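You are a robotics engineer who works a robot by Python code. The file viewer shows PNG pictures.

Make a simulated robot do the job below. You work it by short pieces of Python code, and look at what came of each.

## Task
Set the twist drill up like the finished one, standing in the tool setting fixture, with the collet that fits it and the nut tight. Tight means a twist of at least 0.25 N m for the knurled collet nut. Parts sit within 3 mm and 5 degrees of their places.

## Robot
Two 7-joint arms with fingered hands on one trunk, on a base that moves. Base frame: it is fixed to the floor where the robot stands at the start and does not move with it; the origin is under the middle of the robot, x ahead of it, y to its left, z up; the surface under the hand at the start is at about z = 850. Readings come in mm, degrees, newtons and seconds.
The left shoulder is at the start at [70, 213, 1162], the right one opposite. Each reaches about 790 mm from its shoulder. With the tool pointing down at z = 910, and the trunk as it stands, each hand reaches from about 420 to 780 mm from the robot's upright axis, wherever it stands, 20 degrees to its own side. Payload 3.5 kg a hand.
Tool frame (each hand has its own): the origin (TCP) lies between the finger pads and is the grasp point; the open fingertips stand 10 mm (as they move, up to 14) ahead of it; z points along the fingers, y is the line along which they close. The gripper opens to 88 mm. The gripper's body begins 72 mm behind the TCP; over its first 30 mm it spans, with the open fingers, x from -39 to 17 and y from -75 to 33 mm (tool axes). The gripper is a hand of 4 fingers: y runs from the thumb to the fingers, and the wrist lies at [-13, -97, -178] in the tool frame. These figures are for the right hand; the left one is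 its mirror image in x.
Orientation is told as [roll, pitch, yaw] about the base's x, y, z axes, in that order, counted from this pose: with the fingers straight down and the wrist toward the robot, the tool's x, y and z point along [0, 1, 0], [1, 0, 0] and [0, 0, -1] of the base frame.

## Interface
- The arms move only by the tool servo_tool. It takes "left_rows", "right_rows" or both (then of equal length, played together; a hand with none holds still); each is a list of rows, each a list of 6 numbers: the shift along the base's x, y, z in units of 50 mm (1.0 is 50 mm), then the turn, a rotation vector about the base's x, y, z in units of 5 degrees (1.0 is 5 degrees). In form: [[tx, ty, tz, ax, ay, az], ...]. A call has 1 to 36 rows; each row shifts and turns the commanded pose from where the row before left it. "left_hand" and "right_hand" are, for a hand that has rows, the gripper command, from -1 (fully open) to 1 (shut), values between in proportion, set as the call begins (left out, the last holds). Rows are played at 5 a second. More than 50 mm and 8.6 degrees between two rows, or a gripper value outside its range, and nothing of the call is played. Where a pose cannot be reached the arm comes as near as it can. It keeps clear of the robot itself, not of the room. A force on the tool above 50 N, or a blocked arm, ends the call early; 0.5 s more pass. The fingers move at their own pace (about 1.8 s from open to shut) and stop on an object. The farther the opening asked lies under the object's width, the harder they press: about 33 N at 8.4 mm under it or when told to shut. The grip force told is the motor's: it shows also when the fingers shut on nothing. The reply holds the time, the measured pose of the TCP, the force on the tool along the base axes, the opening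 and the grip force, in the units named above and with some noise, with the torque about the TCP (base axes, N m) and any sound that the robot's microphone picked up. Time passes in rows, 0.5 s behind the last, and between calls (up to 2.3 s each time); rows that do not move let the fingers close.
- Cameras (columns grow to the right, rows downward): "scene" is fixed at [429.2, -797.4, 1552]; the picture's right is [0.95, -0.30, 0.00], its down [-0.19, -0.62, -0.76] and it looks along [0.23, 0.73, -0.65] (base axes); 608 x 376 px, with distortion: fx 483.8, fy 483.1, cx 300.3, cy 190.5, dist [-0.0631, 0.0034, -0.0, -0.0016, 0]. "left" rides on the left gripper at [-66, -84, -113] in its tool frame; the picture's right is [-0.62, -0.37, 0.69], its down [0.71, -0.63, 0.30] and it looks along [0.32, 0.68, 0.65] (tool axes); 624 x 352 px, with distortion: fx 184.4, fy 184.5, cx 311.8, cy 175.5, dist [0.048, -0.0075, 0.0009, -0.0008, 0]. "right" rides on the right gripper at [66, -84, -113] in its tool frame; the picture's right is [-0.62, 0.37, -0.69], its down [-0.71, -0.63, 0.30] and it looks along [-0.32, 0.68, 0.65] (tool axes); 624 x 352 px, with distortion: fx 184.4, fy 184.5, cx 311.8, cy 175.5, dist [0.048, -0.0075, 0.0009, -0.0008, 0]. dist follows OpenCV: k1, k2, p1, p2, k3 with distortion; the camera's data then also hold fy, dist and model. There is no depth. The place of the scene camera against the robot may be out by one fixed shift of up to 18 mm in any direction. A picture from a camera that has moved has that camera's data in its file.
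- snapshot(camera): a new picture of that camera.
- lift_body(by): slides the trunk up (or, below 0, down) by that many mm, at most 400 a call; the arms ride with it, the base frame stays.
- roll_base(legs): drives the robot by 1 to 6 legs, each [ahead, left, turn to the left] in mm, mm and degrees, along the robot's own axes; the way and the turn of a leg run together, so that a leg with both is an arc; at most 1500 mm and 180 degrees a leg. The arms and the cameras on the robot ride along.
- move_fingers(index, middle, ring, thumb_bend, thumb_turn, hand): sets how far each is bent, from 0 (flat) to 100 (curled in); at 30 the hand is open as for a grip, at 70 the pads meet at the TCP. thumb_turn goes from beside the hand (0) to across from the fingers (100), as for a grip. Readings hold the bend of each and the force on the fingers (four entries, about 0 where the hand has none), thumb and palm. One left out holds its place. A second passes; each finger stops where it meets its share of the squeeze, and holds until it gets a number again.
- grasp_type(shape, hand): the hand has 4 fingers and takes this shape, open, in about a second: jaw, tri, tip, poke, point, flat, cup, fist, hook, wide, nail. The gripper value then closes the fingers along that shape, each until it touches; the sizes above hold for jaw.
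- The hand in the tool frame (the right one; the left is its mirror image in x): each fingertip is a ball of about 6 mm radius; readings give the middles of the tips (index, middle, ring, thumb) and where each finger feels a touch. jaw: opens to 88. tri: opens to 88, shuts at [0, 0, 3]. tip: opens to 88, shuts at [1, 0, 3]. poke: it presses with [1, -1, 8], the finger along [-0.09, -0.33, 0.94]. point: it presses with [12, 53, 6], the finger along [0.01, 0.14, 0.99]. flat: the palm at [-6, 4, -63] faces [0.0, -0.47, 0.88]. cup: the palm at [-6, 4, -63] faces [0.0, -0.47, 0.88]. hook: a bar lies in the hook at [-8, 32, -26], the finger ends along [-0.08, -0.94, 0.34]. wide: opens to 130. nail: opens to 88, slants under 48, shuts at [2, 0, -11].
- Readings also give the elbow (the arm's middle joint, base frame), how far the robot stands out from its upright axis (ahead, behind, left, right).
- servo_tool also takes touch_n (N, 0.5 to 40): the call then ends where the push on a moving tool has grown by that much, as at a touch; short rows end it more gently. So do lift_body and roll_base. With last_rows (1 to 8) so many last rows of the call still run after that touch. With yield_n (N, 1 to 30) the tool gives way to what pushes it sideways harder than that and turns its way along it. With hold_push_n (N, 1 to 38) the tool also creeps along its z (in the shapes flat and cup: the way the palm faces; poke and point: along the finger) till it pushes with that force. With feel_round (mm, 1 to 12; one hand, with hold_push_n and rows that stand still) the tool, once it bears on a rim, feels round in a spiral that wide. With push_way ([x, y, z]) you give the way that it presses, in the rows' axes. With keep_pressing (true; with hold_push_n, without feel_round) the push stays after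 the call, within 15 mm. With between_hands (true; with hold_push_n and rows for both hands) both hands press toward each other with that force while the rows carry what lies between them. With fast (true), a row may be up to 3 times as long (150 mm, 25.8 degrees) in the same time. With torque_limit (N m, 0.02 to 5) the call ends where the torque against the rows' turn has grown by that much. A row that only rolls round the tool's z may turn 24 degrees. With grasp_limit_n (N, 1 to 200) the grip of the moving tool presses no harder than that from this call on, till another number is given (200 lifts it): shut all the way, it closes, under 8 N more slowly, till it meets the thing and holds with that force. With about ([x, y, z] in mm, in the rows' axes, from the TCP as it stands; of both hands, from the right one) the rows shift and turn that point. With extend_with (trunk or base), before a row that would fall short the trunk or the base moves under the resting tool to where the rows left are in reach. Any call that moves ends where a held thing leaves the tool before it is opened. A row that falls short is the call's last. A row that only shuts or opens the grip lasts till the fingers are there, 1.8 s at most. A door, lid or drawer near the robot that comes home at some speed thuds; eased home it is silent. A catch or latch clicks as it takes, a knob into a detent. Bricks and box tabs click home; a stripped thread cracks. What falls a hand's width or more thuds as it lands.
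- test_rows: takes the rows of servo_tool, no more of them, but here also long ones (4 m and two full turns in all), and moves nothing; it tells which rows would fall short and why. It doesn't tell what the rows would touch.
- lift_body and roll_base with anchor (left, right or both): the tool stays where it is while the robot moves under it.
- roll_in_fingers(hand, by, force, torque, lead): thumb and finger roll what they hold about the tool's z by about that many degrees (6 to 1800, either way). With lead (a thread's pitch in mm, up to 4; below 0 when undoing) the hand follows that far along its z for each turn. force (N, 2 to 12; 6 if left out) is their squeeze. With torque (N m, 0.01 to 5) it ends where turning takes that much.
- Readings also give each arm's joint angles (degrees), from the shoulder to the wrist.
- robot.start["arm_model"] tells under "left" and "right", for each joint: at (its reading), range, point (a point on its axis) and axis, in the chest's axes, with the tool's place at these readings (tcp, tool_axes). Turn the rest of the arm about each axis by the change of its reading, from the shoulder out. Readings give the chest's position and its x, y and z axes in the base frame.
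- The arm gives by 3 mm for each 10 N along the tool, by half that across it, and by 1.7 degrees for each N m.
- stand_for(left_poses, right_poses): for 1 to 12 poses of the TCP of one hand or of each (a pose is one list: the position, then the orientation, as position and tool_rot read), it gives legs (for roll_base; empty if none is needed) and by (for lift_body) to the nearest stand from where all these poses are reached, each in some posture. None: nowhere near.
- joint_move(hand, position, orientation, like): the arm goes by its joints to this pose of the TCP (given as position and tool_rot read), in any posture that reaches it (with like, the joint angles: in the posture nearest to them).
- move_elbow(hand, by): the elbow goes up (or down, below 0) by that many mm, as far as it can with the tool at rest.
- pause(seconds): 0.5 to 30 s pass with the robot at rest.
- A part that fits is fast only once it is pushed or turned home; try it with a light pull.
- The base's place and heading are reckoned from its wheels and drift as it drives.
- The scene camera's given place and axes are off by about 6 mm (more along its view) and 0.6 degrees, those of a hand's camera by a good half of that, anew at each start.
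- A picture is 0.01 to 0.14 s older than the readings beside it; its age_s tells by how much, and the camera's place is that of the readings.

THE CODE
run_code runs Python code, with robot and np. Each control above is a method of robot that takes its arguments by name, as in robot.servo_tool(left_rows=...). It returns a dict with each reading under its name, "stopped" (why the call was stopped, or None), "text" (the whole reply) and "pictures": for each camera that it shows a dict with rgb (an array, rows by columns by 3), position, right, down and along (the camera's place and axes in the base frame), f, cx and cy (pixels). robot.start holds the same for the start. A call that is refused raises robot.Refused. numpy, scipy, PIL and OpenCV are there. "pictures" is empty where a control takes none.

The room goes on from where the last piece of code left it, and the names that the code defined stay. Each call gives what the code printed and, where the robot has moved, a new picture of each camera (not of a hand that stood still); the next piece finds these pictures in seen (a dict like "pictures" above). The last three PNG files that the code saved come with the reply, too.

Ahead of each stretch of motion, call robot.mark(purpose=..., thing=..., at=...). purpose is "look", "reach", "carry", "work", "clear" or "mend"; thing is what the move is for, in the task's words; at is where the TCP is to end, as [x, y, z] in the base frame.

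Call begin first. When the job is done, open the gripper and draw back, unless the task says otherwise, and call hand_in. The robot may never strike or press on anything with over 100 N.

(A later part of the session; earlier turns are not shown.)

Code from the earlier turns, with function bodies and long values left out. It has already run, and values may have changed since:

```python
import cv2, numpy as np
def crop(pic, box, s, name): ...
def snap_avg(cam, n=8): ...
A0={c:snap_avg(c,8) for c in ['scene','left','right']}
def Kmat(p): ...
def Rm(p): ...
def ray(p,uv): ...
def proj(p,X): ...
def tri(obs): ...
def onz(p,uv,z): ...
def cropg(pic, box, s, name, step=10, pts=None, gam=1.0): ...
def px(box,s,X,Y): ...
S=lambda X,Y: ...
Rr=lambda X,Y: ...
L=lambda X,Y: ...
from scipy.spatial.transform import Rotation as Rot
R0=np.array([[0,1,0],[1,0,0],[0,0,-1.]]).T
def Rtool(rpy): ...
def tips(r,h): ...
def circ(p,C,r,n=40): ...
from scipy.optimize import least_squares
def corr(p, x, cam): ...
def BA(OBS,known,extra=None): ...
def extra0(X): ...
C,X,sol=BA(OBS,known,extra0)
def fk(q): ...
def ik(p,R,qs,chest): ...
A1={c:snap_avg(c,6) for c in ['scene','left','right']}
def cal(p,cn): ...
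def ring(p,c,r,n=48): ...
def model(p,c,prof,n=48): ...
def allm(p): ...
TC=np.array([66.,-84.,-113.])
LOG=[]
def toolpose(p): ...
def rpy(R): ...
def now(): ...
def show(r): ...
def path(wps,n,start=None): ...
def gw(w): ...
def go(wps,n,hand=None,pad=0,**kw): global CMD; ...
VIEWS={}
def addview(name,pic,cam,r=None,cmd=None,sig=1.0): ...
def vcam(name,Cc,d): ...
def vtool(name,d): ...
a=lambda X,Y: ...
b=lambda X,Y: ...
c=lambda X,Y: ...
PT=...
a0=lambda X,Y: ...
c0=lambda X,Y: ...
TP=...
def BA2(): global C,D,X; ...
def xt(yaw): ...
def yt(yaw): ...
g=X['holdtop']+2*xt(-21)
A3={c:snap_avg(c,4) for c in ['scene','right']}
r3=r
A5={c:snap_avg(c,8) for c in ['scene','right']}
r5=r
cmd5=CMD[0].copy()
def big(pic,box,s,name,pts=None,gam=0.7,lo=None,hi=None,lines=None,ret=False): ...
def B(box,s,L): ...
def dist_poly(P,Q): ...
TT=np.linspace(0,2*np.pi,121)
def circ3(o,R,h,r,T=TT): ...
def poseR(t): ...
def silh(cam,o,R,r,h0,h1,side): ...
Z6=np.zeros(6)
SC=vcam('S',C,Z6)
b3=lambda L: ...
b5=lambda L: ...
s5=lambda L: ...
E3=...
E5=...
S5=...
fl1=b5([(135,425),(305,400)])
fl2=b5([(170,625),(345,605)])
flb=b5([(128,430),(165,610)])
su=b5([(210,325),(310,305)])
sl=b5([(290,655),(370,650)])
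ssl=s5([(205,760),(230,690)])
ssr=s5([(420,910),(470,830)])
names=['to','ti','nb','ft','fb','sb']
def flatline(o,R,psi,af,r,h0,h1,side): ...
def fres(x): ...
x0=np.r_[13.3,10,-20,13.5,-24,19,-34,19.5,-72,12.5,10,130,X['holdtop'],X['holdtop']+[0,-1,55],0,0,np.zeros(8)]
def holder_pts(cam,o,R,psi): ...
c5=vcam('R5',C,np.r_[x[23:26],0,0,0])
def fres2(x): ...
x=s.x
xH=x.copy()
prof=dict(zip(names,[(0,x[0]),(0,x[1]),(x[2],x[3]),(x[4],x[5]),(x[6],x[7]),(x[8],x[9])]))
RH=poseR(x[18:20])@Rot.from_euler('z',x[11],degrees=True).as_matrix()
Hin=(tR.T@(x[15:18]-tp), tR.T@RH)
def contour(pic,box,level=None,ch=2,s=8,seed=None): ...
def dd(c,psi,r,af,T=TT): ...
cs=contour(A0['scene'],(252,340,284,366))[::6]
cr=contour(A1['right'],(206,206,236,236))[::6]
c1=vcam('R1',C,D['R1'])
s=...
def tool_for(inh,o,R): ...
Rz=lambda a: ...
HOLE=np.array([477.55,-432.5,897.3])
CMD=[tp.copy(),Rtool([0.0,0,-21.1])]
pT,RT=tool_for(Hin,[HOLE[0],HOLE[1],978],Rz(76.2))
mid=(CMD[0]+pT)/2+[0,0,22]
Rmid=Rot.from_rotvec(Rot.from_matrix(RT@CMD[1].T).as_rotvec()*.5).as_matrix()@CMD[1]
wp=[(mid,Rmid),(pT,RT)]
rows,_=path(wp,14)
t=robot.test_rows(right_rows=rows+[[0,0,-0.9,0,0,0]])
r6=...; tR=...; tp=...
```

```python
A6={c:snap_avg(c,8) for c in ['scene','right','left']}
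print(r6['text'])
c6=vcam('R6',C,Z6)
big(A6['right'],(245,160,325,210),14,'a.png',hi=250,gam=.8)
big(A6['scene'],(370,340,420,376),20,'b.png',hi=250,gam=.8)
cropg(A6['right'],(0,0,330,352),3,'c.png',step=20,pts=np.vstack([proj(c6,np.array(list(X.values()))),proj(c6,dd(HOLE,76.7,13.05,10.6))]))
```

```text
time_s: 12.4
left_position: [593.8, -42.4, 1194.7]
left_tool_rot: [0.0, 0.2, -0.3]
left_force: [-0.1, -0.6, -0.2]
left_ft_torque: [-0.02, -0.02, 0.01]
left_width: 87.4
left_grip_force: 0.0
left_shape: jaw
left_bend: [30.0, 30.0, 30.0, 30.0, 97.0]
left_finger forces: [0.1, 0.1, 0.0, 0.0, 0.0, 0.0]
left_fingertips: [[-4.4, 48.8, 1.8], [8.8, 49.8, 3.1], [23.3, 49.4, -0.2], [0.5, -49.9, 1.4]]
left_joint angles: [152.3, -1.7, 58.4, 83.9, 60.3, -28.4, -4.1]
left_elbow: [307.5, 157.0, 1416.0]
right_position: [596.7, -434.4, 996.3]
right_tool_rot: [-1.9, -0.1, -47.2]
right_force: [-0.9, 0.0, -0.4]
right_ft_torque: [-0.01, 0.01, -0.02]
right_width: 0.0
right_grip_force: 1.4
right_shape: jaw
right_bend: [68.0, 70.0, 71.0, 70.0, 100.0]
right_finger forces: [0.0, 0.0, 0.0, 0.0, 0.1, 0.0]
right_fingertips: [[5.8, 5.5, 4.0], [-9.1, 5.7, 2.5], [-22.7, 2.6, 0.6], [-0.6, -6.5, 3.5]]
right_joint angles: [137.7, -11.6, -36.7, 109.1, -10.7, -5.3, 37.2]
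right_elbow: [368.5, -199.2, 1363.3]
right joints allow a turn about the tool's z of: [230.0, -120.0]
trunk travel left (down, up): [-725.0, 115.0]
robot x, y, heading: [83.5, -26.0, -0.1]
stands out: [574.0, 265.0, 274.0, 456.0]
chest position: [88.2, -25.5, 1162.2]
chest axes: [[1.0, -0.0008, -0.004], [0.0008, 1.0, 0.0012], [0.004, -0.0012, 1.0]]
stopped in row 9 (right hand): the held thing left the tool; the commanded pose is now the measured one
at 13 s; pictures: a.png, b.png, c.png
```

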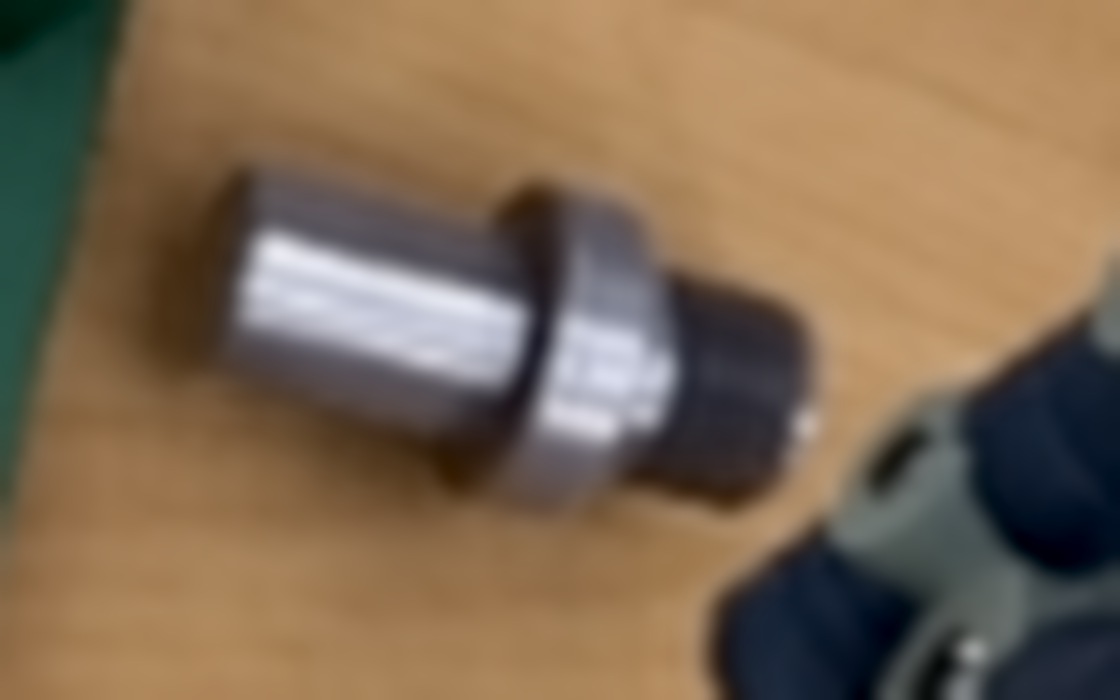

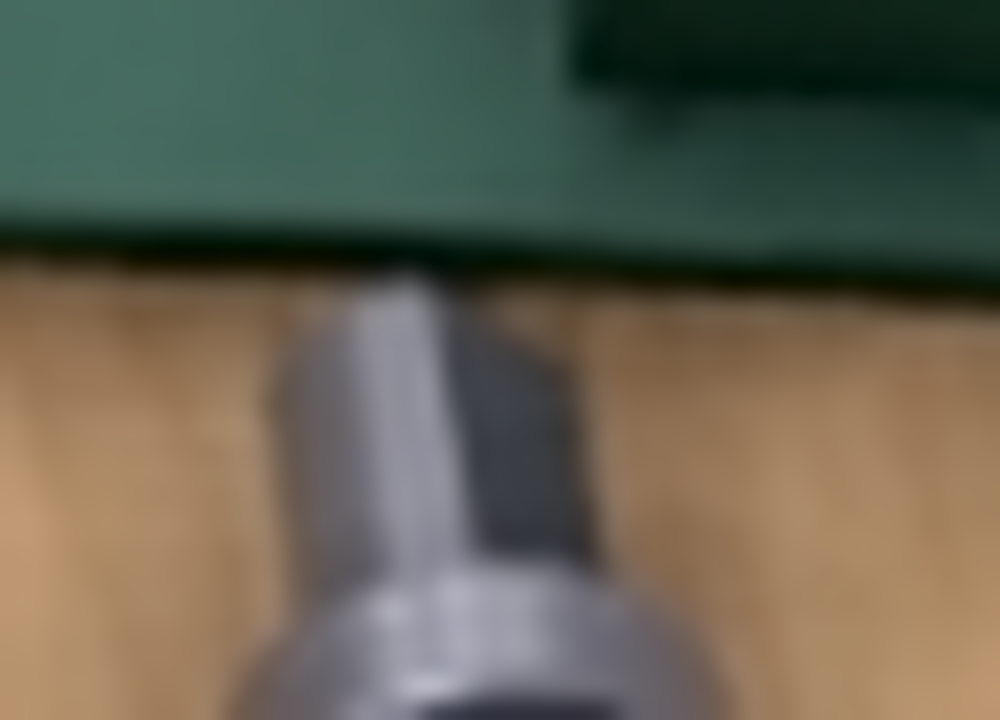

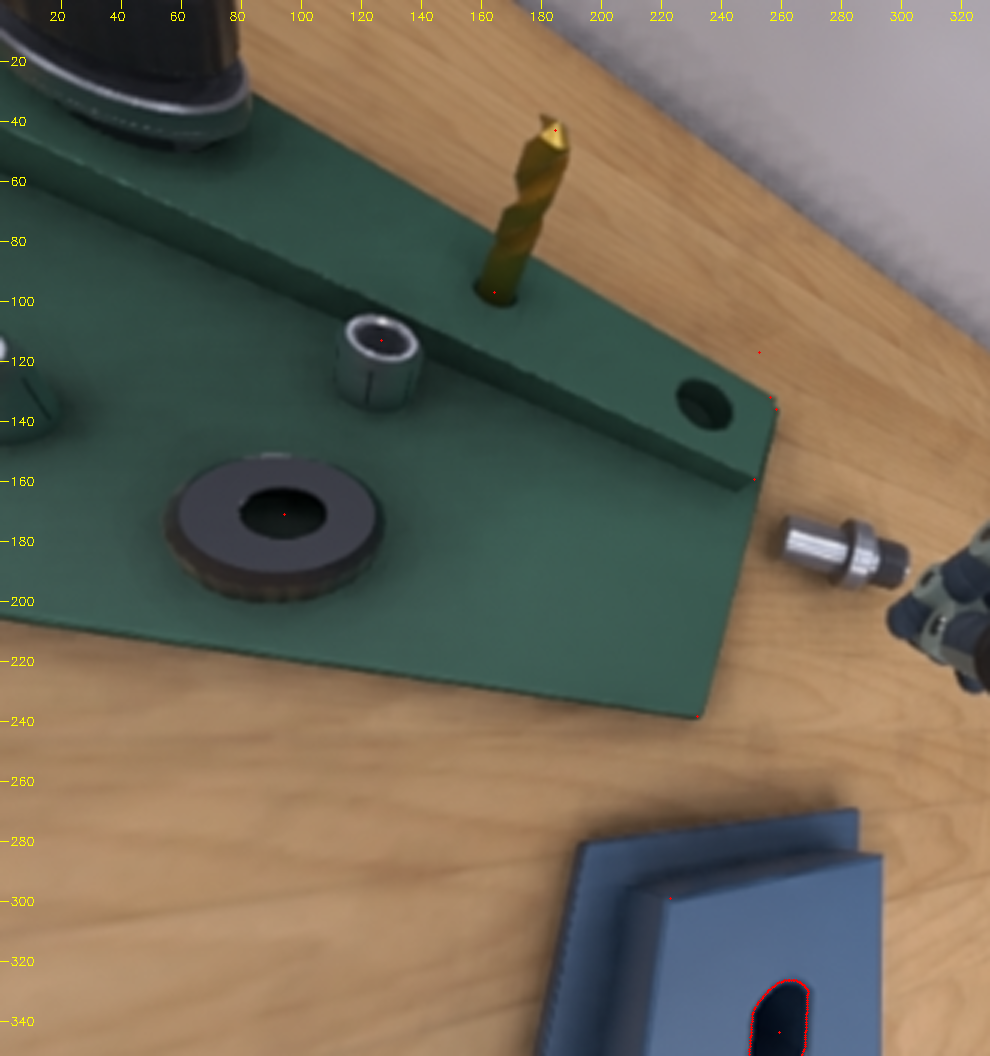

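```python
a=lambda L:B((245,160),14,L); b=lambda L:B((370,340),20,L)
def axR(head,el,psi):
    n=np.array([np.cos(np.radians(head))*np.cos(np.radians(el)),np.sin(np.radians(head))*np.cos(np.radians(el)),np.sin(np.radians(el))])
    up=np.array([0,0,1.])-n*n[2]; up/=np.linalg.norm(up)
    return np.stack([up,np.cross(n,up),n],1)@Rz(psi)
def lie_res(y):
    o=y[:3]; R=axR(y[3],y[4],0); c=vcam('R6',C,np.r_[y[6:9],0,0,0]); hb=y[9]
    r=[y[6:9]/.7]
    r.append(dist_poly(a([(810,340),(815,400),(790,470),(735,505),(790,305)]),proj(c,circ3(o,R,-0.5,13.3)))/.4)
    r.append(dist_poly(a([(575,230),(565,310),(540,400),(505,480)]),proj(c,circ3(o,R,-38.2,19.4)))/.4)
    r.append(dist_poly(a([(540,185),(500,215),(440,460),(465,490)]),proj(c,circ3(o,R,-38.2,19.4)))/.5)
    r.append(dist_poly(a([(625,210),(645,290),(635,400),(590,495)]),proj(c,circ3(o,R,-25.8,19.7)))/.6)
    r.append(dist_poly(a([(255,200),(245,270),(230,330)]),proj(c,circ3(o,R,hb,12.2)))/.4)
    r.append(dist_poly(a([(690,275),(770,295)]),silh(c,o,R,13.5,0,-25,1))/.4)
    r.append(dist_poly(a([(630,482),(710,502)]),silh(c,o,R,13.5,0,-25,-1))/.4)
    r.append(dist_poly(a([(300,385),(430,435)]),silh(c,o,R,12.2,-30,-80,-1))/.6)
    r.append(dist_poly(b([(230,700),(300,610),(400,565),(520,555),(640,605),(730,700)]),proj(SC,circ3(o,R,-38.2,19.4)))/.4)
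    r.append(dist_poly(b([(275,375),(330,305),(410,270)]),proj(SC,circ3(o,R,hb,12.2)))/.4)
    r.append(dist_poly(b([(275,420),(292,570)]),silh(SC,o,R,12.2,-30,-80,-1))/.4)
    r.append(dist_poly(b([(440,320),(475,540)]),proj(SC,flatline(o,R,y[5],9.8,12.2,-30,-80,-1)))/.3)
    r.append(dist_poly(b([(582,400),(603,540)]),proj(SC,flatline(o,R,y[5],9.8,12.2,-30,-80,1)))/.4)
    r.append([(circ3(o,R,-38.2,19.4)[:,2].min()-850.5)/1.])
    return np.concatenate(r)
s=least_squares(lie_res,[632,-545,878,-111,12,40,0,0,0,-72],loss='soft_l1'); y=s.x; print(s.cost,y); print(s.fun)
oL=y[:3]; RL=axR(y[3],y[4],y[5]); print(RL)
c=vcam('R6',C,np.r_[y[6:9],0,0,0])
for h,rr in [(0,13.3),(-25.8,19.7),(-38.2,19.4),(y[9],12.2)]: print(h,oL+RL[:,2]*h,circ3(oL,RL,h,rr)[:,2].min())
big(A6['right'],(245,160,325,210),14,'a.png',hi=250,gam=.8,pts=holder_pts(c,oL,RL,0))
big(A6['scene'],(370,340,420,376),20,'b.png',hi=250,gam=.8,pts=holder_pts(SC,oL,RL,0))
```

```text
357.29076189056843 [ 639.92 -547.88  876.55 -106.95   12.88   28.03    0.19    0.13    0.6   -71.56]
[  0.28   0.19   0.86   1.52   0.73   1.07  -0.06   0.13  -2.89  -1.17  -0.45  -1.1   -0.67   1.27   1.59   2.11   0.16   1.81   1.09   1.06  -0.32   0.42
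   0.09  39.63  38.94 -38.08 -38.09 -22.31 -24.39  -0.9    0.56   0.81   0.57  -1.51   0.79  -3.24  -0.53   1.8  -35.05 -37.1   -0.08  -2.06  38.22  37.48
  -1.38]
[[-0.39 -0.87 -0.28]
 [ 0.33  0.16 -0.93]
 [ 0.86 -0.46  0.22]]
0 [ 639.92 -547.88  876.55] 863.5845962201568
-25.8 [ 647.25 -523.82  870.8 ] 851.5944343935929
-38.2 [ 650.77 -512.26  868.03] 849.122183741114
-71.55764375247962 [ 660.25 -481.16  860.59] 848.7025417301077
at 13 s; pictures: a.png, b.png
```

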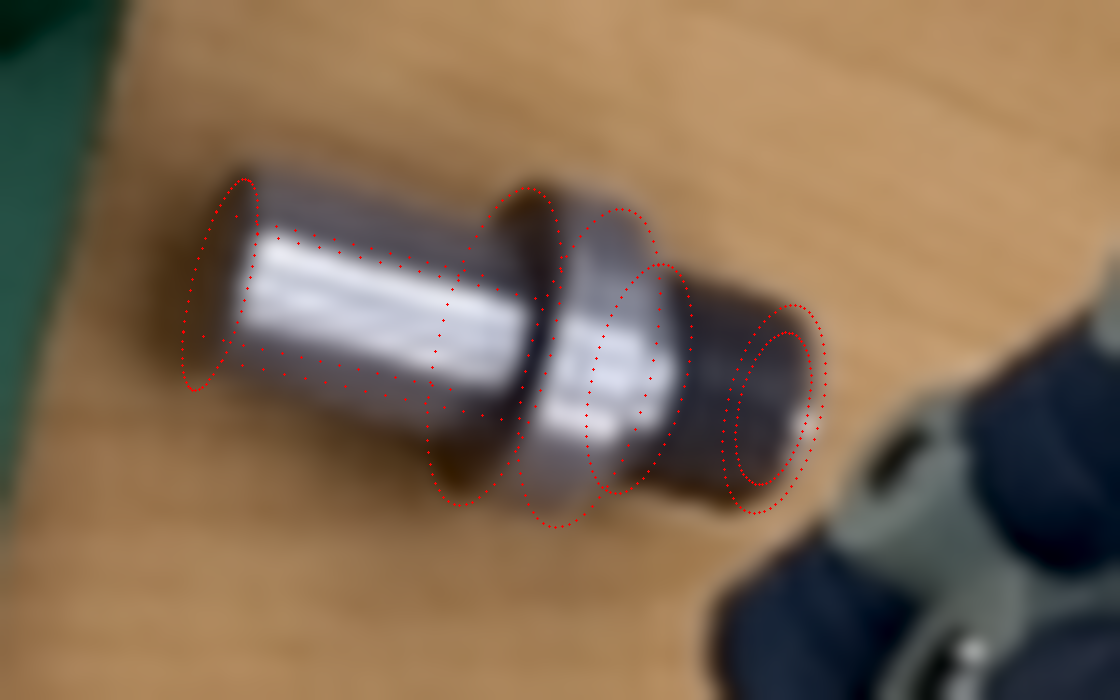

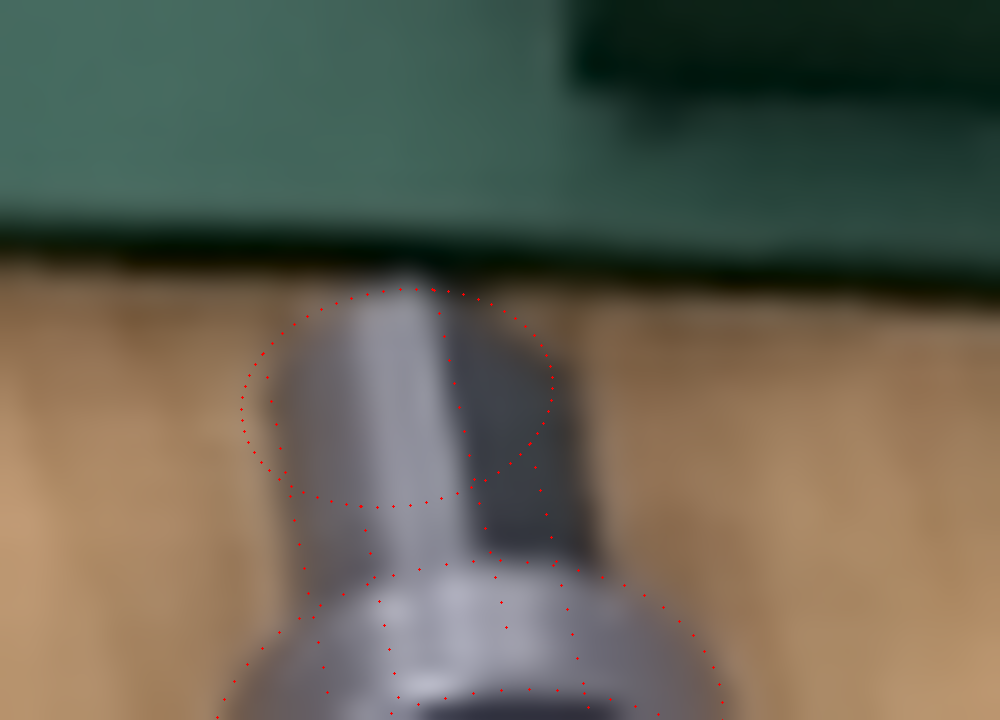

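```python
def lie_res(y):
    o=y[:3]; R=axR(y[3],y[4],0); c=vcam('R6',C,np.r_[y[6:9],0,0,0]); hb=y[9]
    r=[y[6:9]/.7]
    r.append(dist_poly(a([(810,340),(815,400),(790,470),(735,505),(790,305)]),proj(c,circ3(o,R,-0.5,13.3)))/.4)
    r.append(dist_poly(a([(575,230),(565,310),(540,400),(505,480)]),proj(c,circ3(o,R,-38.2,19.4)))/.4)
    r.append(dist_poly(a([(540,185),(500,215),(440,460),(465,490)]),proj(c,circ3(o,R,-38.2,19.4)))/.5)
    r.append(dist_poly(a([(625,210),(645,290),(635,400),(590,495)]),proj(c,circ3(o,R,-25.8,19.7)))/.6)
    r.append(dist_poly(a([(255,200),(245,270),(230,330)]),proj(c,circ3(o,R,hb,12.2)))/.4)
    r.append(dist_poly(a([(690,275),(770,295)]),silh(c,o,R,13.5,0,-25,-1))/.4)
    r.append(dist_poly(a([(630,482),(710,502)]),silh(c,o,R,13.5,0,-25,1))/.4)
    r.append(dist_poly(a([(300,385),(430,435)]),silh(c,o,R,12.2,-30,-80,1))/.6)
    r.append(dist_poly(b([(230,700),(300,610),(400,565),(520,555),(640,605),(730,700)]),proj(SC,circ3(o,R,-38.2,19.4)))/.4)
    r.append(dist_poly(b([(275,375),(330,305),(410,270)]),proj(SC,circ3(o,R,hb,12.2)))/.4)
    r.append(dist_poly(b([(275,420),(292,570)]),silh(SC,o,R,12.2,-30,-80,1))/.4)
    r.append(dist_poly(b([(440,320),(475,540)]),proj(SC,flatline(o,R,y[5],9.8,12.2,-30,-80,1)))/.3)
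    r.append(dist_poly(b([(582,400),(603,540)]),proj(SC,flatline(o,R,y[5],9.8,12.2,-30,-80,-1)))/.4)
    r.append([(circ3(o,R,-38.2,19.4)[:,2].min()-850.)/1.])
    return np.concatenate(r)
s=least_squares(lie_res,[640,-547,877,-108,12,-39,0,0,0,-72],loss='soft_l1'); y=s.x; print(s.cost,y); print(s.fun)
oL=y[:3].copy(); RL=axR(y[3],y[4],y[5]); print(RL); headL,elL=y[3],y[4]
c=vcam('R6',C,np.r_[y[6:9],0,0,0])
for h,rr in [(0,13.3),(-25.8,19.7),(-38.2,19.4),(y[9],12.2)]: print(h,oL+RL[:,2]*h,circ3(oL,RL,h,rr)[:,2].min())
big(A6['right'],(245,160,325,210),14,'a.png',hi=250,gam=.8,pts=holder_pts(c,oL,RL,0))
def Rlean(yaw,phi): return Rz(yaw)@Rot.from_euler('x',phi,degrees=True).as_matrix()@R0
yawL=headL+90
chest=np.array([88.3,-25.5,1162.])
for k,(p,R) in {'pick30':(oL-13*RL[:,2],Rlean(yawL,30)),'pick40':(oL-13*RL[:,2],Rlean(yawL,40)),'up':([660,-480,915],Rlean(yawL,-45)),'fix-45':([477,-432,925],Rlean(26,-45)),'fix-20':([477,-432,925],Rlean(26,-20)),'fixup':([477,-432,965],Rlean(26,-45))}.items():
    q,e=ik(np.array(p,float),R,[120,10,-50,80,-30,0,-30],chest); J=fk(q)[2]
    print(k,np.round(q),round(e,1),'elbow',J[3][0]+chest,'wrist',J[5][0]+chest,'cam',p+R@TC)
```

```text
14.889233281162955 [ 639.38 -547.72  876.58 -109.06   12.22  -34.37   -0.06    0.23    0.25  -71.91]
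[-0.08  0.33  0.35  2.23  1.21  1.16  0.19 -0.34 -1.18 -0.44 -0.71 -2.4   1.    1.    1.29  0.51  0.67  2.56  1.12  0.39  0.95  0.16 -1.23 -0.33  0.27  0.56
  0.5   0.91 -1.18 -0.28  0.47  0.6   0.33 -2.04 -0.78 -1.   -0.51  0.74  0.81  0.25  0.12 -0.06 -0.21 -0.71 -0.47]
[[ 0.59 -0.74 -0.32]
 [-0.02  0.38 -0.92]
 [ 0.81  0.55  0.21]]
0 [ 639.38 -547.72  876.58] 863.5842450982433
-25.8 [ 647.61 -523.88  871.12] 851.8711186175991
-38.2 [ 651.57 -512.43  868.5 ] 849.5401234992173
-71.90714200082387 [ 662.32 -481.29  861.36] 849.4418674670676
pick30 [108.  50. -12.  57. -41. -17.   0.] 0.0 elbow [ 340.52 -466.41 1194.85] wrist [ 519.37 -598.39 1021.54] cam [ 564.34 -507.66 1004.69]
pick40 [ 96.  58.   9.  47. -42. -28.   1.] 0.0 elbow [ 317.52 -485.09 1152.82] wrist [ 511.49 -621.2  1001.97] cam [ 556.92 -529.14 1002.82]
up [114.   3.  -7.  81.  40.   2. -13.] 0.0 elbow [ 435.27 -256.85 1259.02] wrist [ 606.6  -337.92 1049.63] cam [ 621.93 -332.94  948.23]
fix-45 [ 137.   29.  -40.  141.  -55.   53. -117.] 0.0 elbow [ 342.37 -395.73 1329.33] wrist [ 338.74 -369.46 1059.68] cam [ 346.02 -355.06  958.23]
fix-20 [137.  16. -52. 130. -55.  19. -81.] 0.0 elbow [ 358.23 -341.45 1352.12] wrist [ 368.48 -430.43 1096.42] cam [ 357.37 -378.34 1008.61]
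fixup [ 148.   22.  -43.  144.  -44.   47. -105.] 2.3 elbow [ 315.93 -363.46 1377.51] wrist [ 340.63 -370.99 1099.41] cam [ 346.02 -355.06  998.23]
at 13 s; pictures: a.png
```

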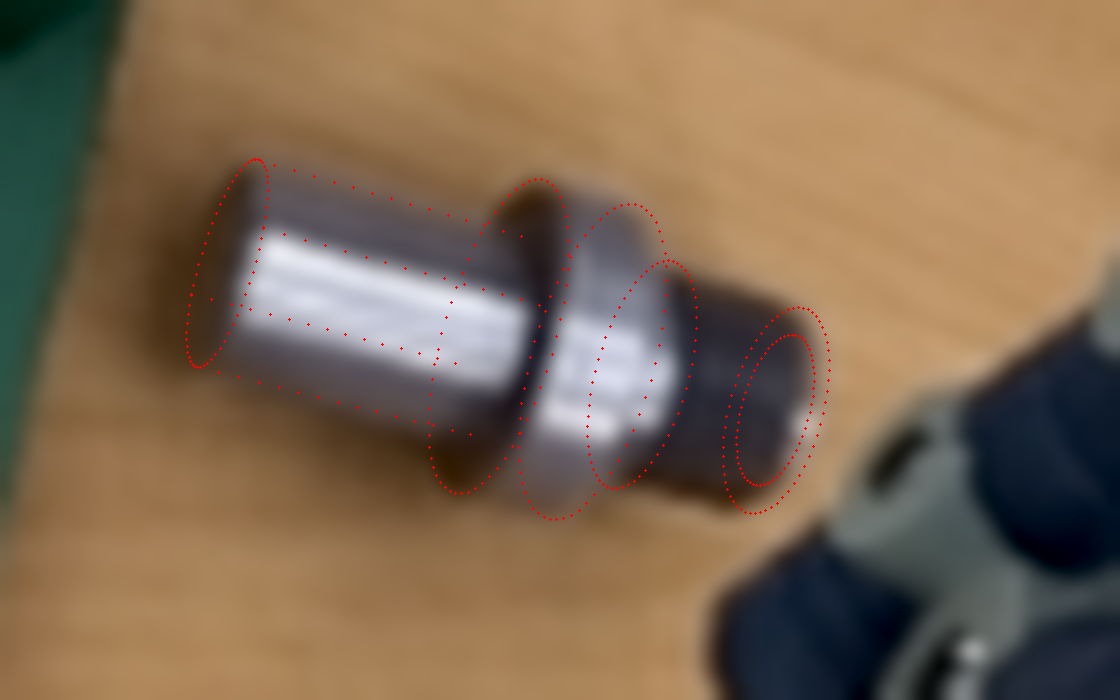

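```python
robot.mark(purpose="mend",thing="tool holder",at=[643,-545,900])
r=robot.grasp_type(shape='tip',hand='right'); show(r); print(r['right_bend'])
A7={c:snap_avg(c,4) for c in ['scene','right']}
cropg(A7['right'],(240,130,420,300),6,'a.png',gam=0.6)
cropg(A7['scene'],(290,220,400,340),8,'b.png',gam=0.7)
```

```text
t 14.0 stop None | cam-tcp [ 595.35 -433.67  996.87] [ -1.71  -0.24 -47.13] | read [594.8, -432.8, 996.7] [-1.7, -0.1, -47.2]
 F [-0.4, 0.1, -0.5] T [0.02, 0.0, 0.02] w 80.1 grip 0.1 ff [0.0, 0.0, 0.0, 0.0, 0.0, 0.0]
 tips [[1.1, 45.7, 3.1], [-6.7, -3.2, -37.8], [-20.7, -8.2, -44.0], [-1.3, -44.4, 3.2]] q [137.7, -11.6, -36.7, 109.1, -10.7, -5.3, 37.2]
[32.0, 92.0, 93.0, 32.0, 99.0]
at 14 s; pictures: scene, right, a.png, b.png
```

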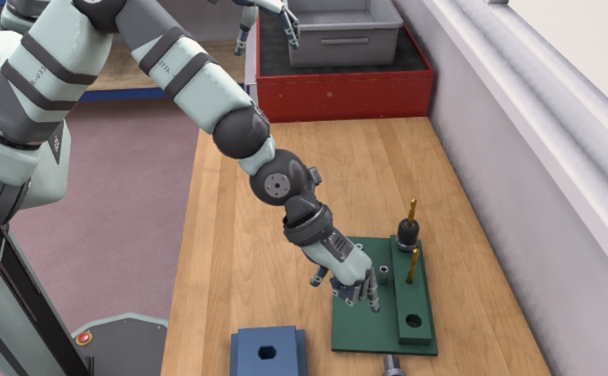

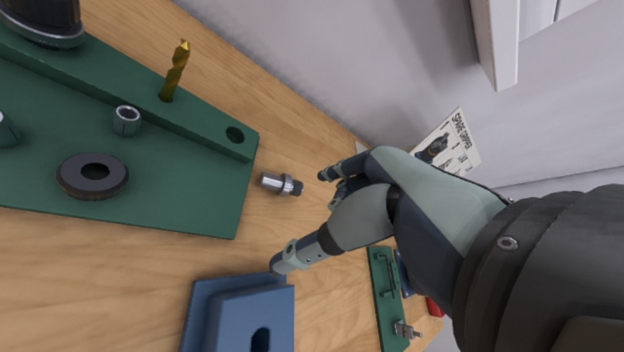

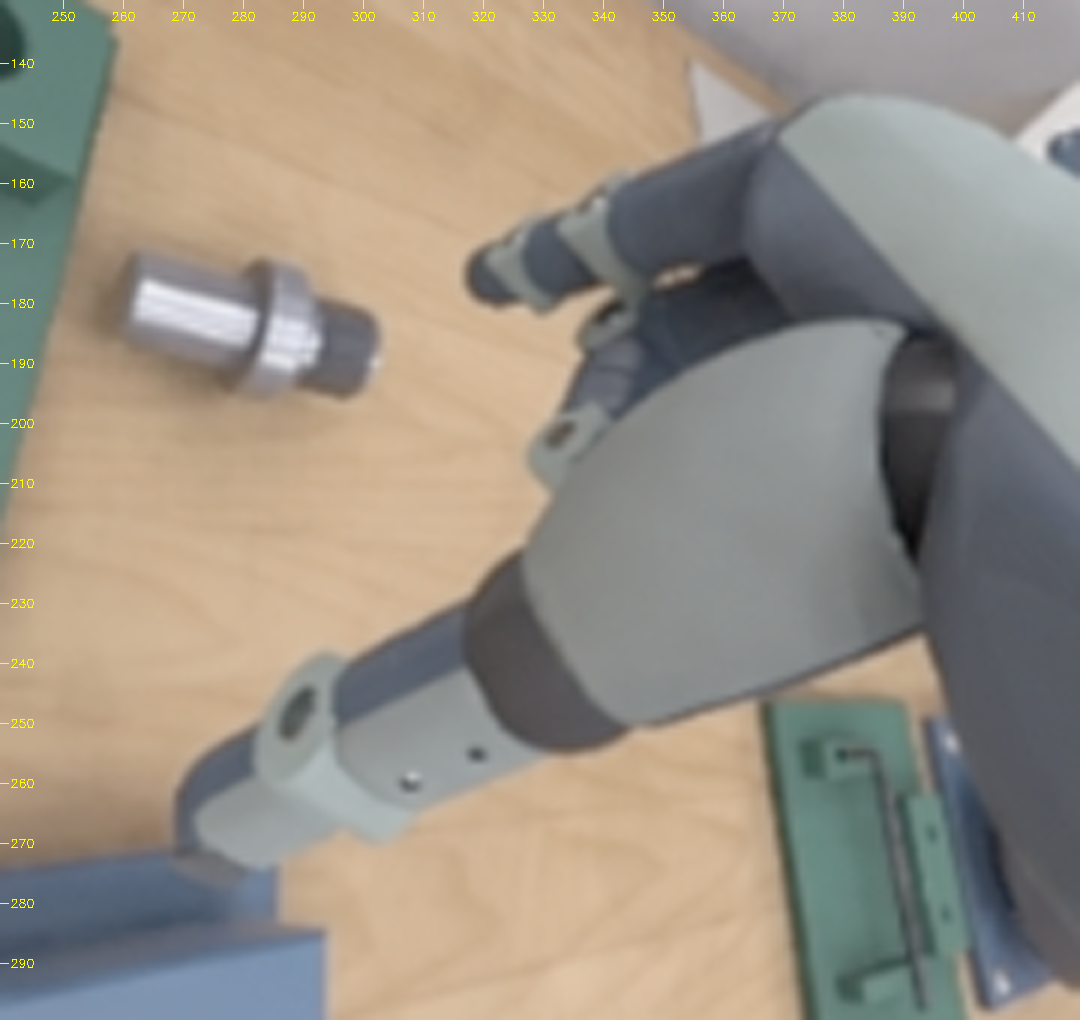

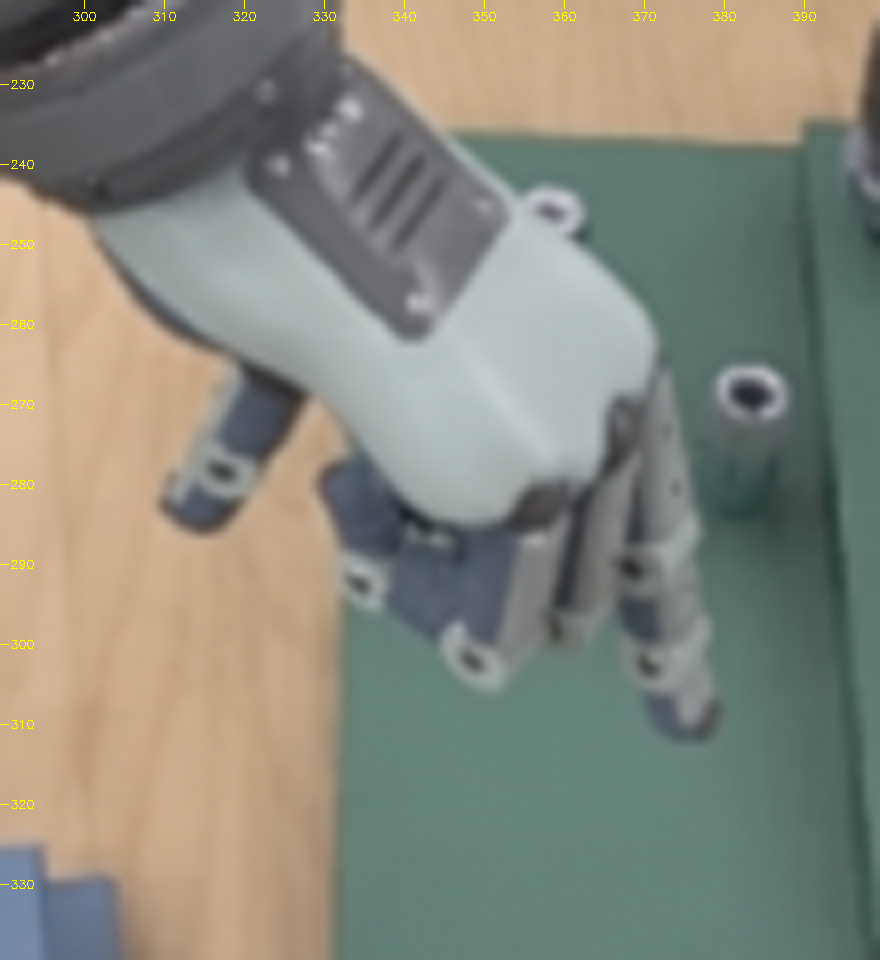

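```python
obs=[np.array(l[0]['right_position']) for l in LOG[-2:]]+[l[1] for l in LOG[-2:]]
CMD=[np.mean(obs,0),LOG[-1][2]]
PIN=np.array([0,0,3.2])
Rp=Rlean(yawL,42); pinL=oL-12*RL[:,2]; pP=pinL-Rp@PIN; pre=pP-24*Rp[:,2]
print(pP,pre)
mid=np.array([625,-545,950.]); Rmid=Rot.from_rotvec(Rot.from_matrix(Rp@CMD[1].T).as_rotvec()*.75).as_matrix()@CMD[1]
wp=[(mid,Rmid),(pre,Rp)]
rows,end=path(wp,12); print(np.abs(rows).max(0))
rows2,_=path([(pP,Rp)],3,start=end)
t=robot.test_rows(right_rows=rows+rows2); print(t['text'])
if 'every row is in reach' in t['text']:
    robot.mark(purpose="mend",thing="tool holder",at=pre.round().tolist())
    r=go(wp,12,hand=gw(46))
    A8={c:snap_avg(c,6) for c in ['scene','right']}; r8=r
    addview('R8',A8['right'],'right',r8,CMD[0],sig=.7); c8=vcam('R8',C,Z6); tp,tR=vtool('R8',Z6)
    big(A8['right'],(240,165,345,275),10,'a.png',hi=250,gam=.7,pts=np.vstack([holder_pts(c8,oL,RL,0)]+[circ(c8,tp+tR@t_,5.5,24) for t_ in np.array(r['right_fingertips'])[[0,3]]]))
```

```text
[ 642.51 -538.65  876.42] [ 637.26 -553.83  894.25]
[0.1  0.4  0.31 0.89 0.57 0.64]
every row is in reach
right fingertips at the last pose, as now bent (base frame): [[687.0, -552.0, 874.0], [628.0, -567.0, 900.0], [619.0, -578.0, 895.0], [597.0, -521.0, 875.0]]
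t 17.0 stop None | cam-tcp [ 638.86 -553.61  893.6 ] [ 42.08  -0.34 -18.82] | read [637.5, -554.3, 894.9] [42.0, -0.1, -19.0]
 F [-0.3, -0.6, -0.3] T [0.01, 0.03, 0.03] w 45.2 grip 0.1 ff [0.0, 0.0, 0.0, 0.1, 0.0, 0.0]
 tips [[0.0, 28.9, 2.9], [-7.9, -2.5, -39.6], [-20.6, -6.2, -45.7], [1.2, -29.8, 2.2]] q [91.3, 57.5, 5.0, 35.0, -55.8, -28.3, 15.6]
 >> right joints allow a turn about the tool's z of: [90.0, 0.0]
at 17 s; pictures: scene, right, a.png
```

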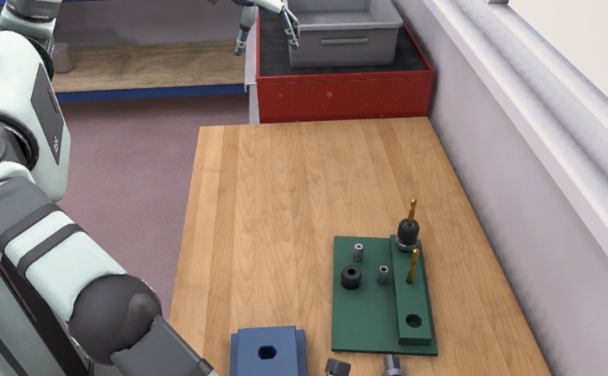

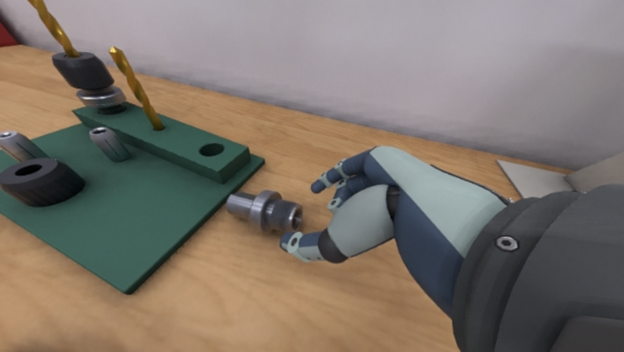

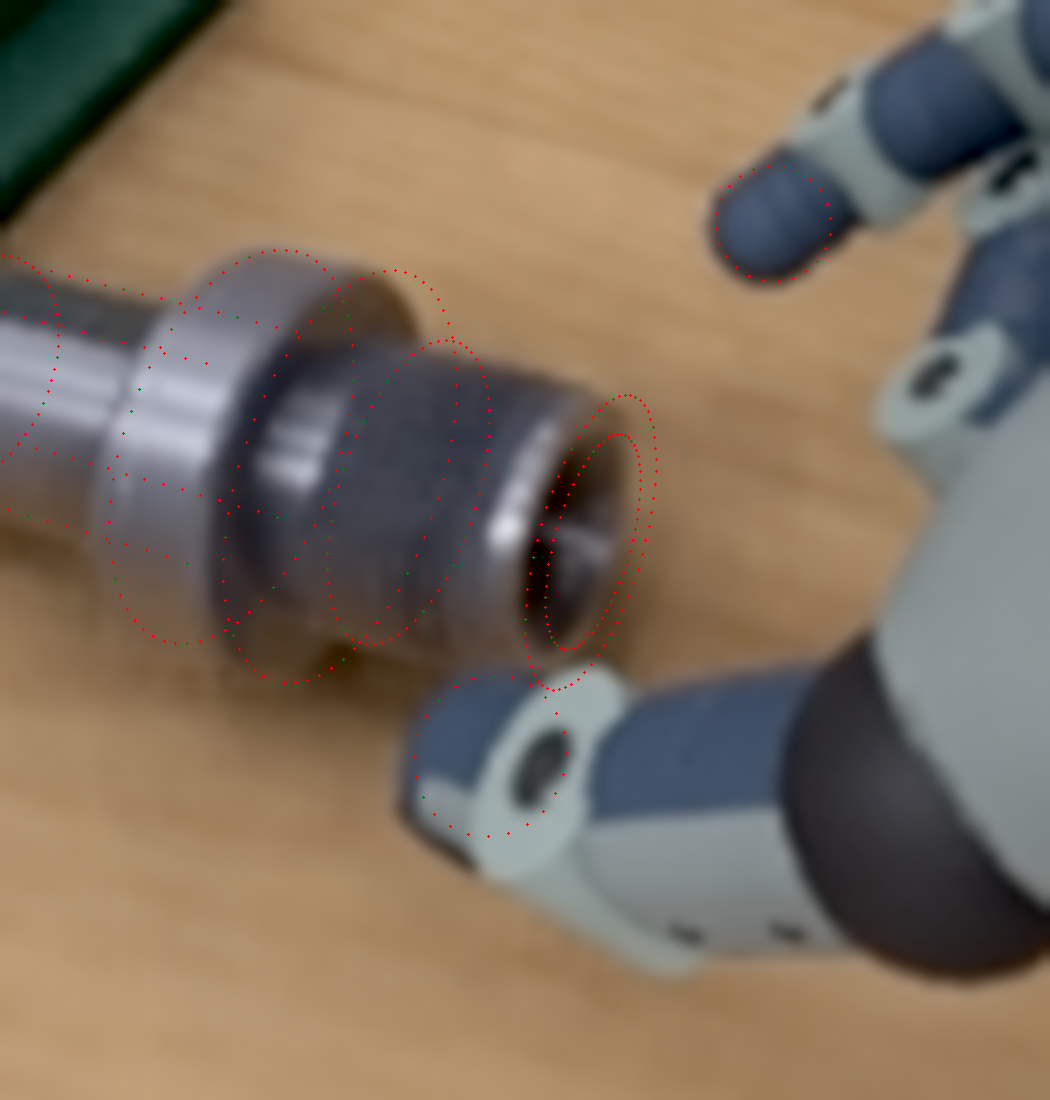

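```python
e=lambda L:B((240,165),10,L)
def lie2(y):
    r=lie_res(y); o=y[:3]; R=axR(y[3],y[4],0); c=vcam('R8',C,np.r_[y[10:13],0,0,0])
    q=[r*0.7,y[10:13]/.8]
    q.append(dist_poly(e([(530,600),(535,520),(570,455),(605,432),(625,480),(612,560),(580,630),(550,652)]),proj(c,circ3(o,R,y[13],9.6)))/.4)
    q.append(dist_poly(e([(505,530),(520,470),(550,425),(590,400)]),proj(c,circ3(o,R,y[13]-1.0,12.8)))/.5)
    q.append(dist_poly(e([(380,342),(470,360),(560,385)]),silh(c,o,R,y[14],5,-30,-1))/.3)
    q.append(dist_poly(e([(340,640),(440,662)]),silh(c,o,R,y[14],5,-30,1))/.5)
    q.append(dist_poly(e([(215,500),(212,580),(225,640),(240,400),(290,315),(340,272),(385,280),(415,320)]),proj(c,circ3(o,R,y[15],19.3)))/.4)
    q.append(dist_poly(e([(95,520),(110,420),(150,335),(200,275),(260,248)]),proj(c,circ3(o,R,-38.2,19.5)))/.4)
    q.append(dist_poly(e([(0,320),(140,345)]),proj(c,flatline(o,R,y[5],9.8,12.2,-30,-80,1)))/.4)
    q.append([(y[13])/.7,(y[15]+26)/1.])
    return np.concatenate(q)
s=least_squares(lie2,np.r_[y[:10],0,0,0,0,13.6,-26],loss='soft_l1'); y2=s.x; print(s.cost,y2); print(s.fun[45:])
oL=y2[:3].copy(); RL=axR(y2[3],y2[4],y2[5]); headL,elL=y2[3],y2[4]
d8=np.r_[y2[10:13],0,0,0]; c8=vcam('R8',C,d8); tp,tR=vtool('R8',d8); print(tp,CMD[0])
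print('pinch point in tool',tR.T@(oL-13*RL[:,2]-tp), oL-13*RL[:,2])
big(A8['right'],(220,170,325,250),10,'a.png',hi=250,gam=.7,pts=holder_pts(c8,oL,RL,0))
cropg(A8['right'],(0,0,300,310),4,'b.png',step=20,pts=proj(c8,np.array(list(X.values()))))
```

```text
23.914547631389745 [ 639.42 -547.41  876.99 -108.97   13.43  -36.66    0.05    0.61    0.2   -71.77    0.32   -1.01    0.04   -0.29   13.26  -26.32]
[ 0.4  -1.27  0.05 -0.78  0.89 -0.15  0.45  0.38  0.16  0.69  1.45  0.76  1.75  0.84 -0.64 -0.47  0.36 -1.06 -1.85 -0.42 -1.07 -1.69 -1.46  0.5   1.38  2.43
 -0.69 -2.72 -0.89 -0.06  0.09  0.67  0.79 -0.61  1.45 -0.41 -0.32]
[ 638.2  -554.93  894.29] [ 637.26 -553.83  894.25]
pinch point in tool [ 1.34 -1.35 28.59] [ 643.53 -535.46  873.97]
at 17 s; pictures: a.png, b.png
```

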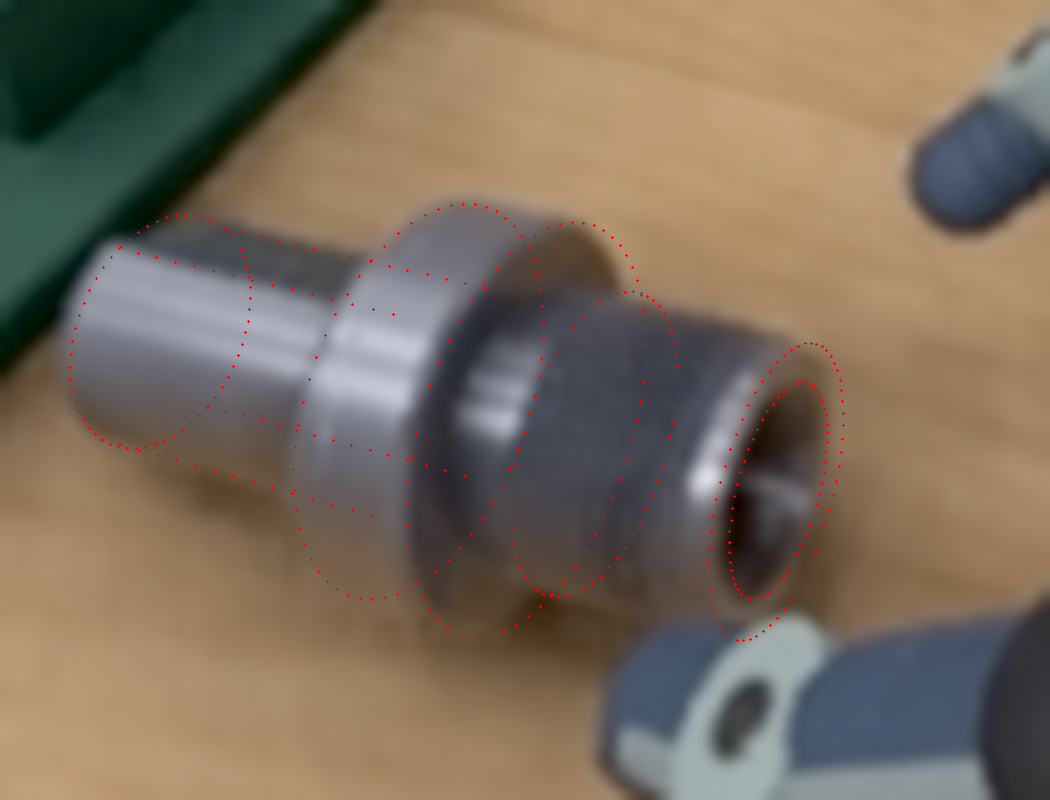

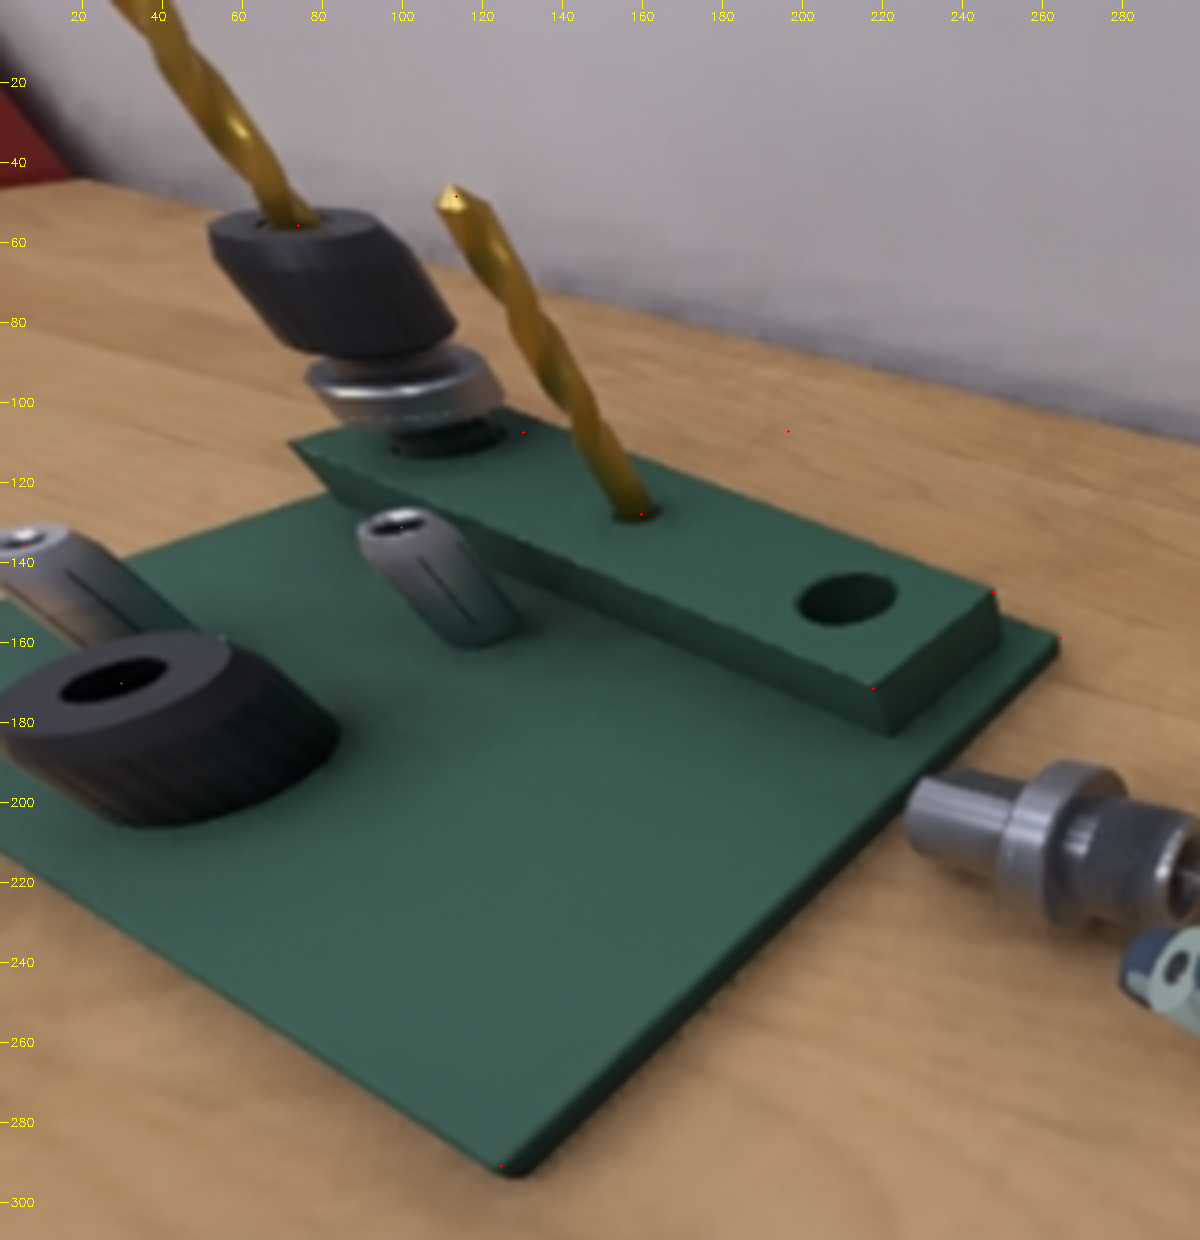

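```python
e8=lambda X,Y: px((0,0),4,X,Y); e6=lambda X,Y: px((0,0),3,X,Y)
PT=[o for o in PT if not (o[0]=='drilltip' and o[1]=='R2')]
PT+=[('drillapex','R2',px((180,120),7,402,108),.7)]
PT+=[(k,'R8',e8(*uv),.5) for k,uv in dict(drillapex=(450,184),drillbase=(636,514),colB=(396,523),colA=(20,538),nut=(113,680),finnut=(290,222),railNL=(287,441),railNR=(872,686),railFR=(993,587),trayFR=(1058,636),trayNR=(517,1168),railhole=(847,599)).items()]
PT+=[(k,'R6',e6(*uv),.6) for k,uv in dict(drillapex=(556,122),drillbase=(496,292),colB=(382,338),nut=(283,513),railNR=(753,479),railFR=(775,398),trayNR=(701,714),railhole=(705,404),fixNL=(668,897),fixFL=(881,856)).items()]
PT+=[('railhole','S',px((385,235),10,287,860),.4),('railhole','R5',px((215,165),8,297,505),.5)]
t8=lambda X,Y: px((240,165),10,X,Y)
TP+=[('R8','R8',0,t8(768,228),.4)]
VIEWS['R6']['pos']=np.mean(obs,0)
BA2()
```

```text
big ('railNR', 'L0', array([564.,   4.])) [ 0.2  -2.34]
big ('railFR', 'R0', array([315.5 , 145.06])) [0.78 1.88]
big ('fixFL', 'R0', array([265.5, 165.3])) [ 3.35 -0.22]
big ('fixNL', 'S', array([237.83, 328.72])) [5.87 6.57]
big ('fixNL', 'R0', array([229.5, 186.5])) [5.15 0.85]
big ('fixNL', 'R1', array([171.75, 216.12])) [11.66  0.11]
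big ('fixFL', 'R1', array([228.75, 183.75])) [4.32 0.82]
big ('nut', 'R6', array([ 93.83, 170.5 ])) [7.97 0.61]
big ('railNR', 'R6', array([250.5 , 159.17])) [ 1.13 -3.53]
big ('railFR', 'R6', array([257.83, 132.17])) [-0.29 -3.27]
big ('trayNR', 'R6', array([233.17, 237.5 ])) [ 2.91 -4.89]
big ('fixNL', 'R6', array([222.17, 298.5 ])) [ -7.84 186.26]
big ('fixFL', 'R6', array([293.17, 284.83])) [-100.02    9.57]
big ('R0', 'R0', 1) [-1.93 -0.27]
cost 416.3004340018359
[[-10.56  13.23  -9.37   0.62   0.07   0.03]
 [ -2.61  -1.1   -2.55   0.35  -0.06  -0.14]
 [  0.07  -2.73  -1.2   -0.09  -0.12   0.21]]
R0 [ 0.59 -0.7  -0.63  0.08  0.    0.28] [ 376.8  -419.56 1097.32]
L0 [-0.02 -0.75  1.59  0.   -0.   -0.  ] 
R1 [ 0.86 -0.45 -0.41 -0.06  0.04  0.18] [ 461.22 -443.32 1097.93]
L1 [ 0.15 -0.12 -0.22  0.   -0.   -0.  ] 
R2 [-0.26  0.51  0.01 -0.   -0.01 -0.09] [ 720.09 -437.19  963.32]
R3 [-0.  0. -0.  0.  0. -0.] [ 721.08 -436.4   922.49]
R5 [ 0.26 -0.14  0.13 -0.01 -0.01  0.  ] [ 721.45 -437.08  977.14]
R6 [-3.54  4.66  1.36 -0.02 -0.01 -1.48] [ 592.16 -429.15  998.32]
R8 [ 0.12 -0.43 -0.52 -0.01  0.06 -0.11] [ 637.99 -554.35  893.73]
colA [ 691.25 -272.45  893.95]
colB [ 712.38 -334.5   894.15]
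drillapex [ 748.93 -364.09  964.25]
drillbase [ 748.66 -364.39  880.32]
drilltip [ 746.87 -363.68  962.25]
finnut [ 777.02 -289.6   941.05]
fintip [ 775.52 -289.46  999.75]
fixFL [ 531.82 -403.5   900.81]
fixNL [ 449.18 -384.96  892.86]
fixhole [ 478.27 -432.84  897.58]
holdtop [ 719.87 -438.42  930.49]
nut [ 659.23 -317.47  886.3 ]
railFR [ 730.8  -476.88  880.86]
railNL [ 765.59 -251.88  879.66]
railNR [ 684.98 -458.73  879.57]
railhole [ 718.56 -438.72  880.13]
trayFL [ 828.86 -262.09  855.85]
trayFR [ 740.08 -492.3   855.78]
trayNL [ 671.54 -202.2   855.65]
trayNR [ 582.52 -432.55  854.75]
at 17 s; pictures: none, as the robot has not moved
```

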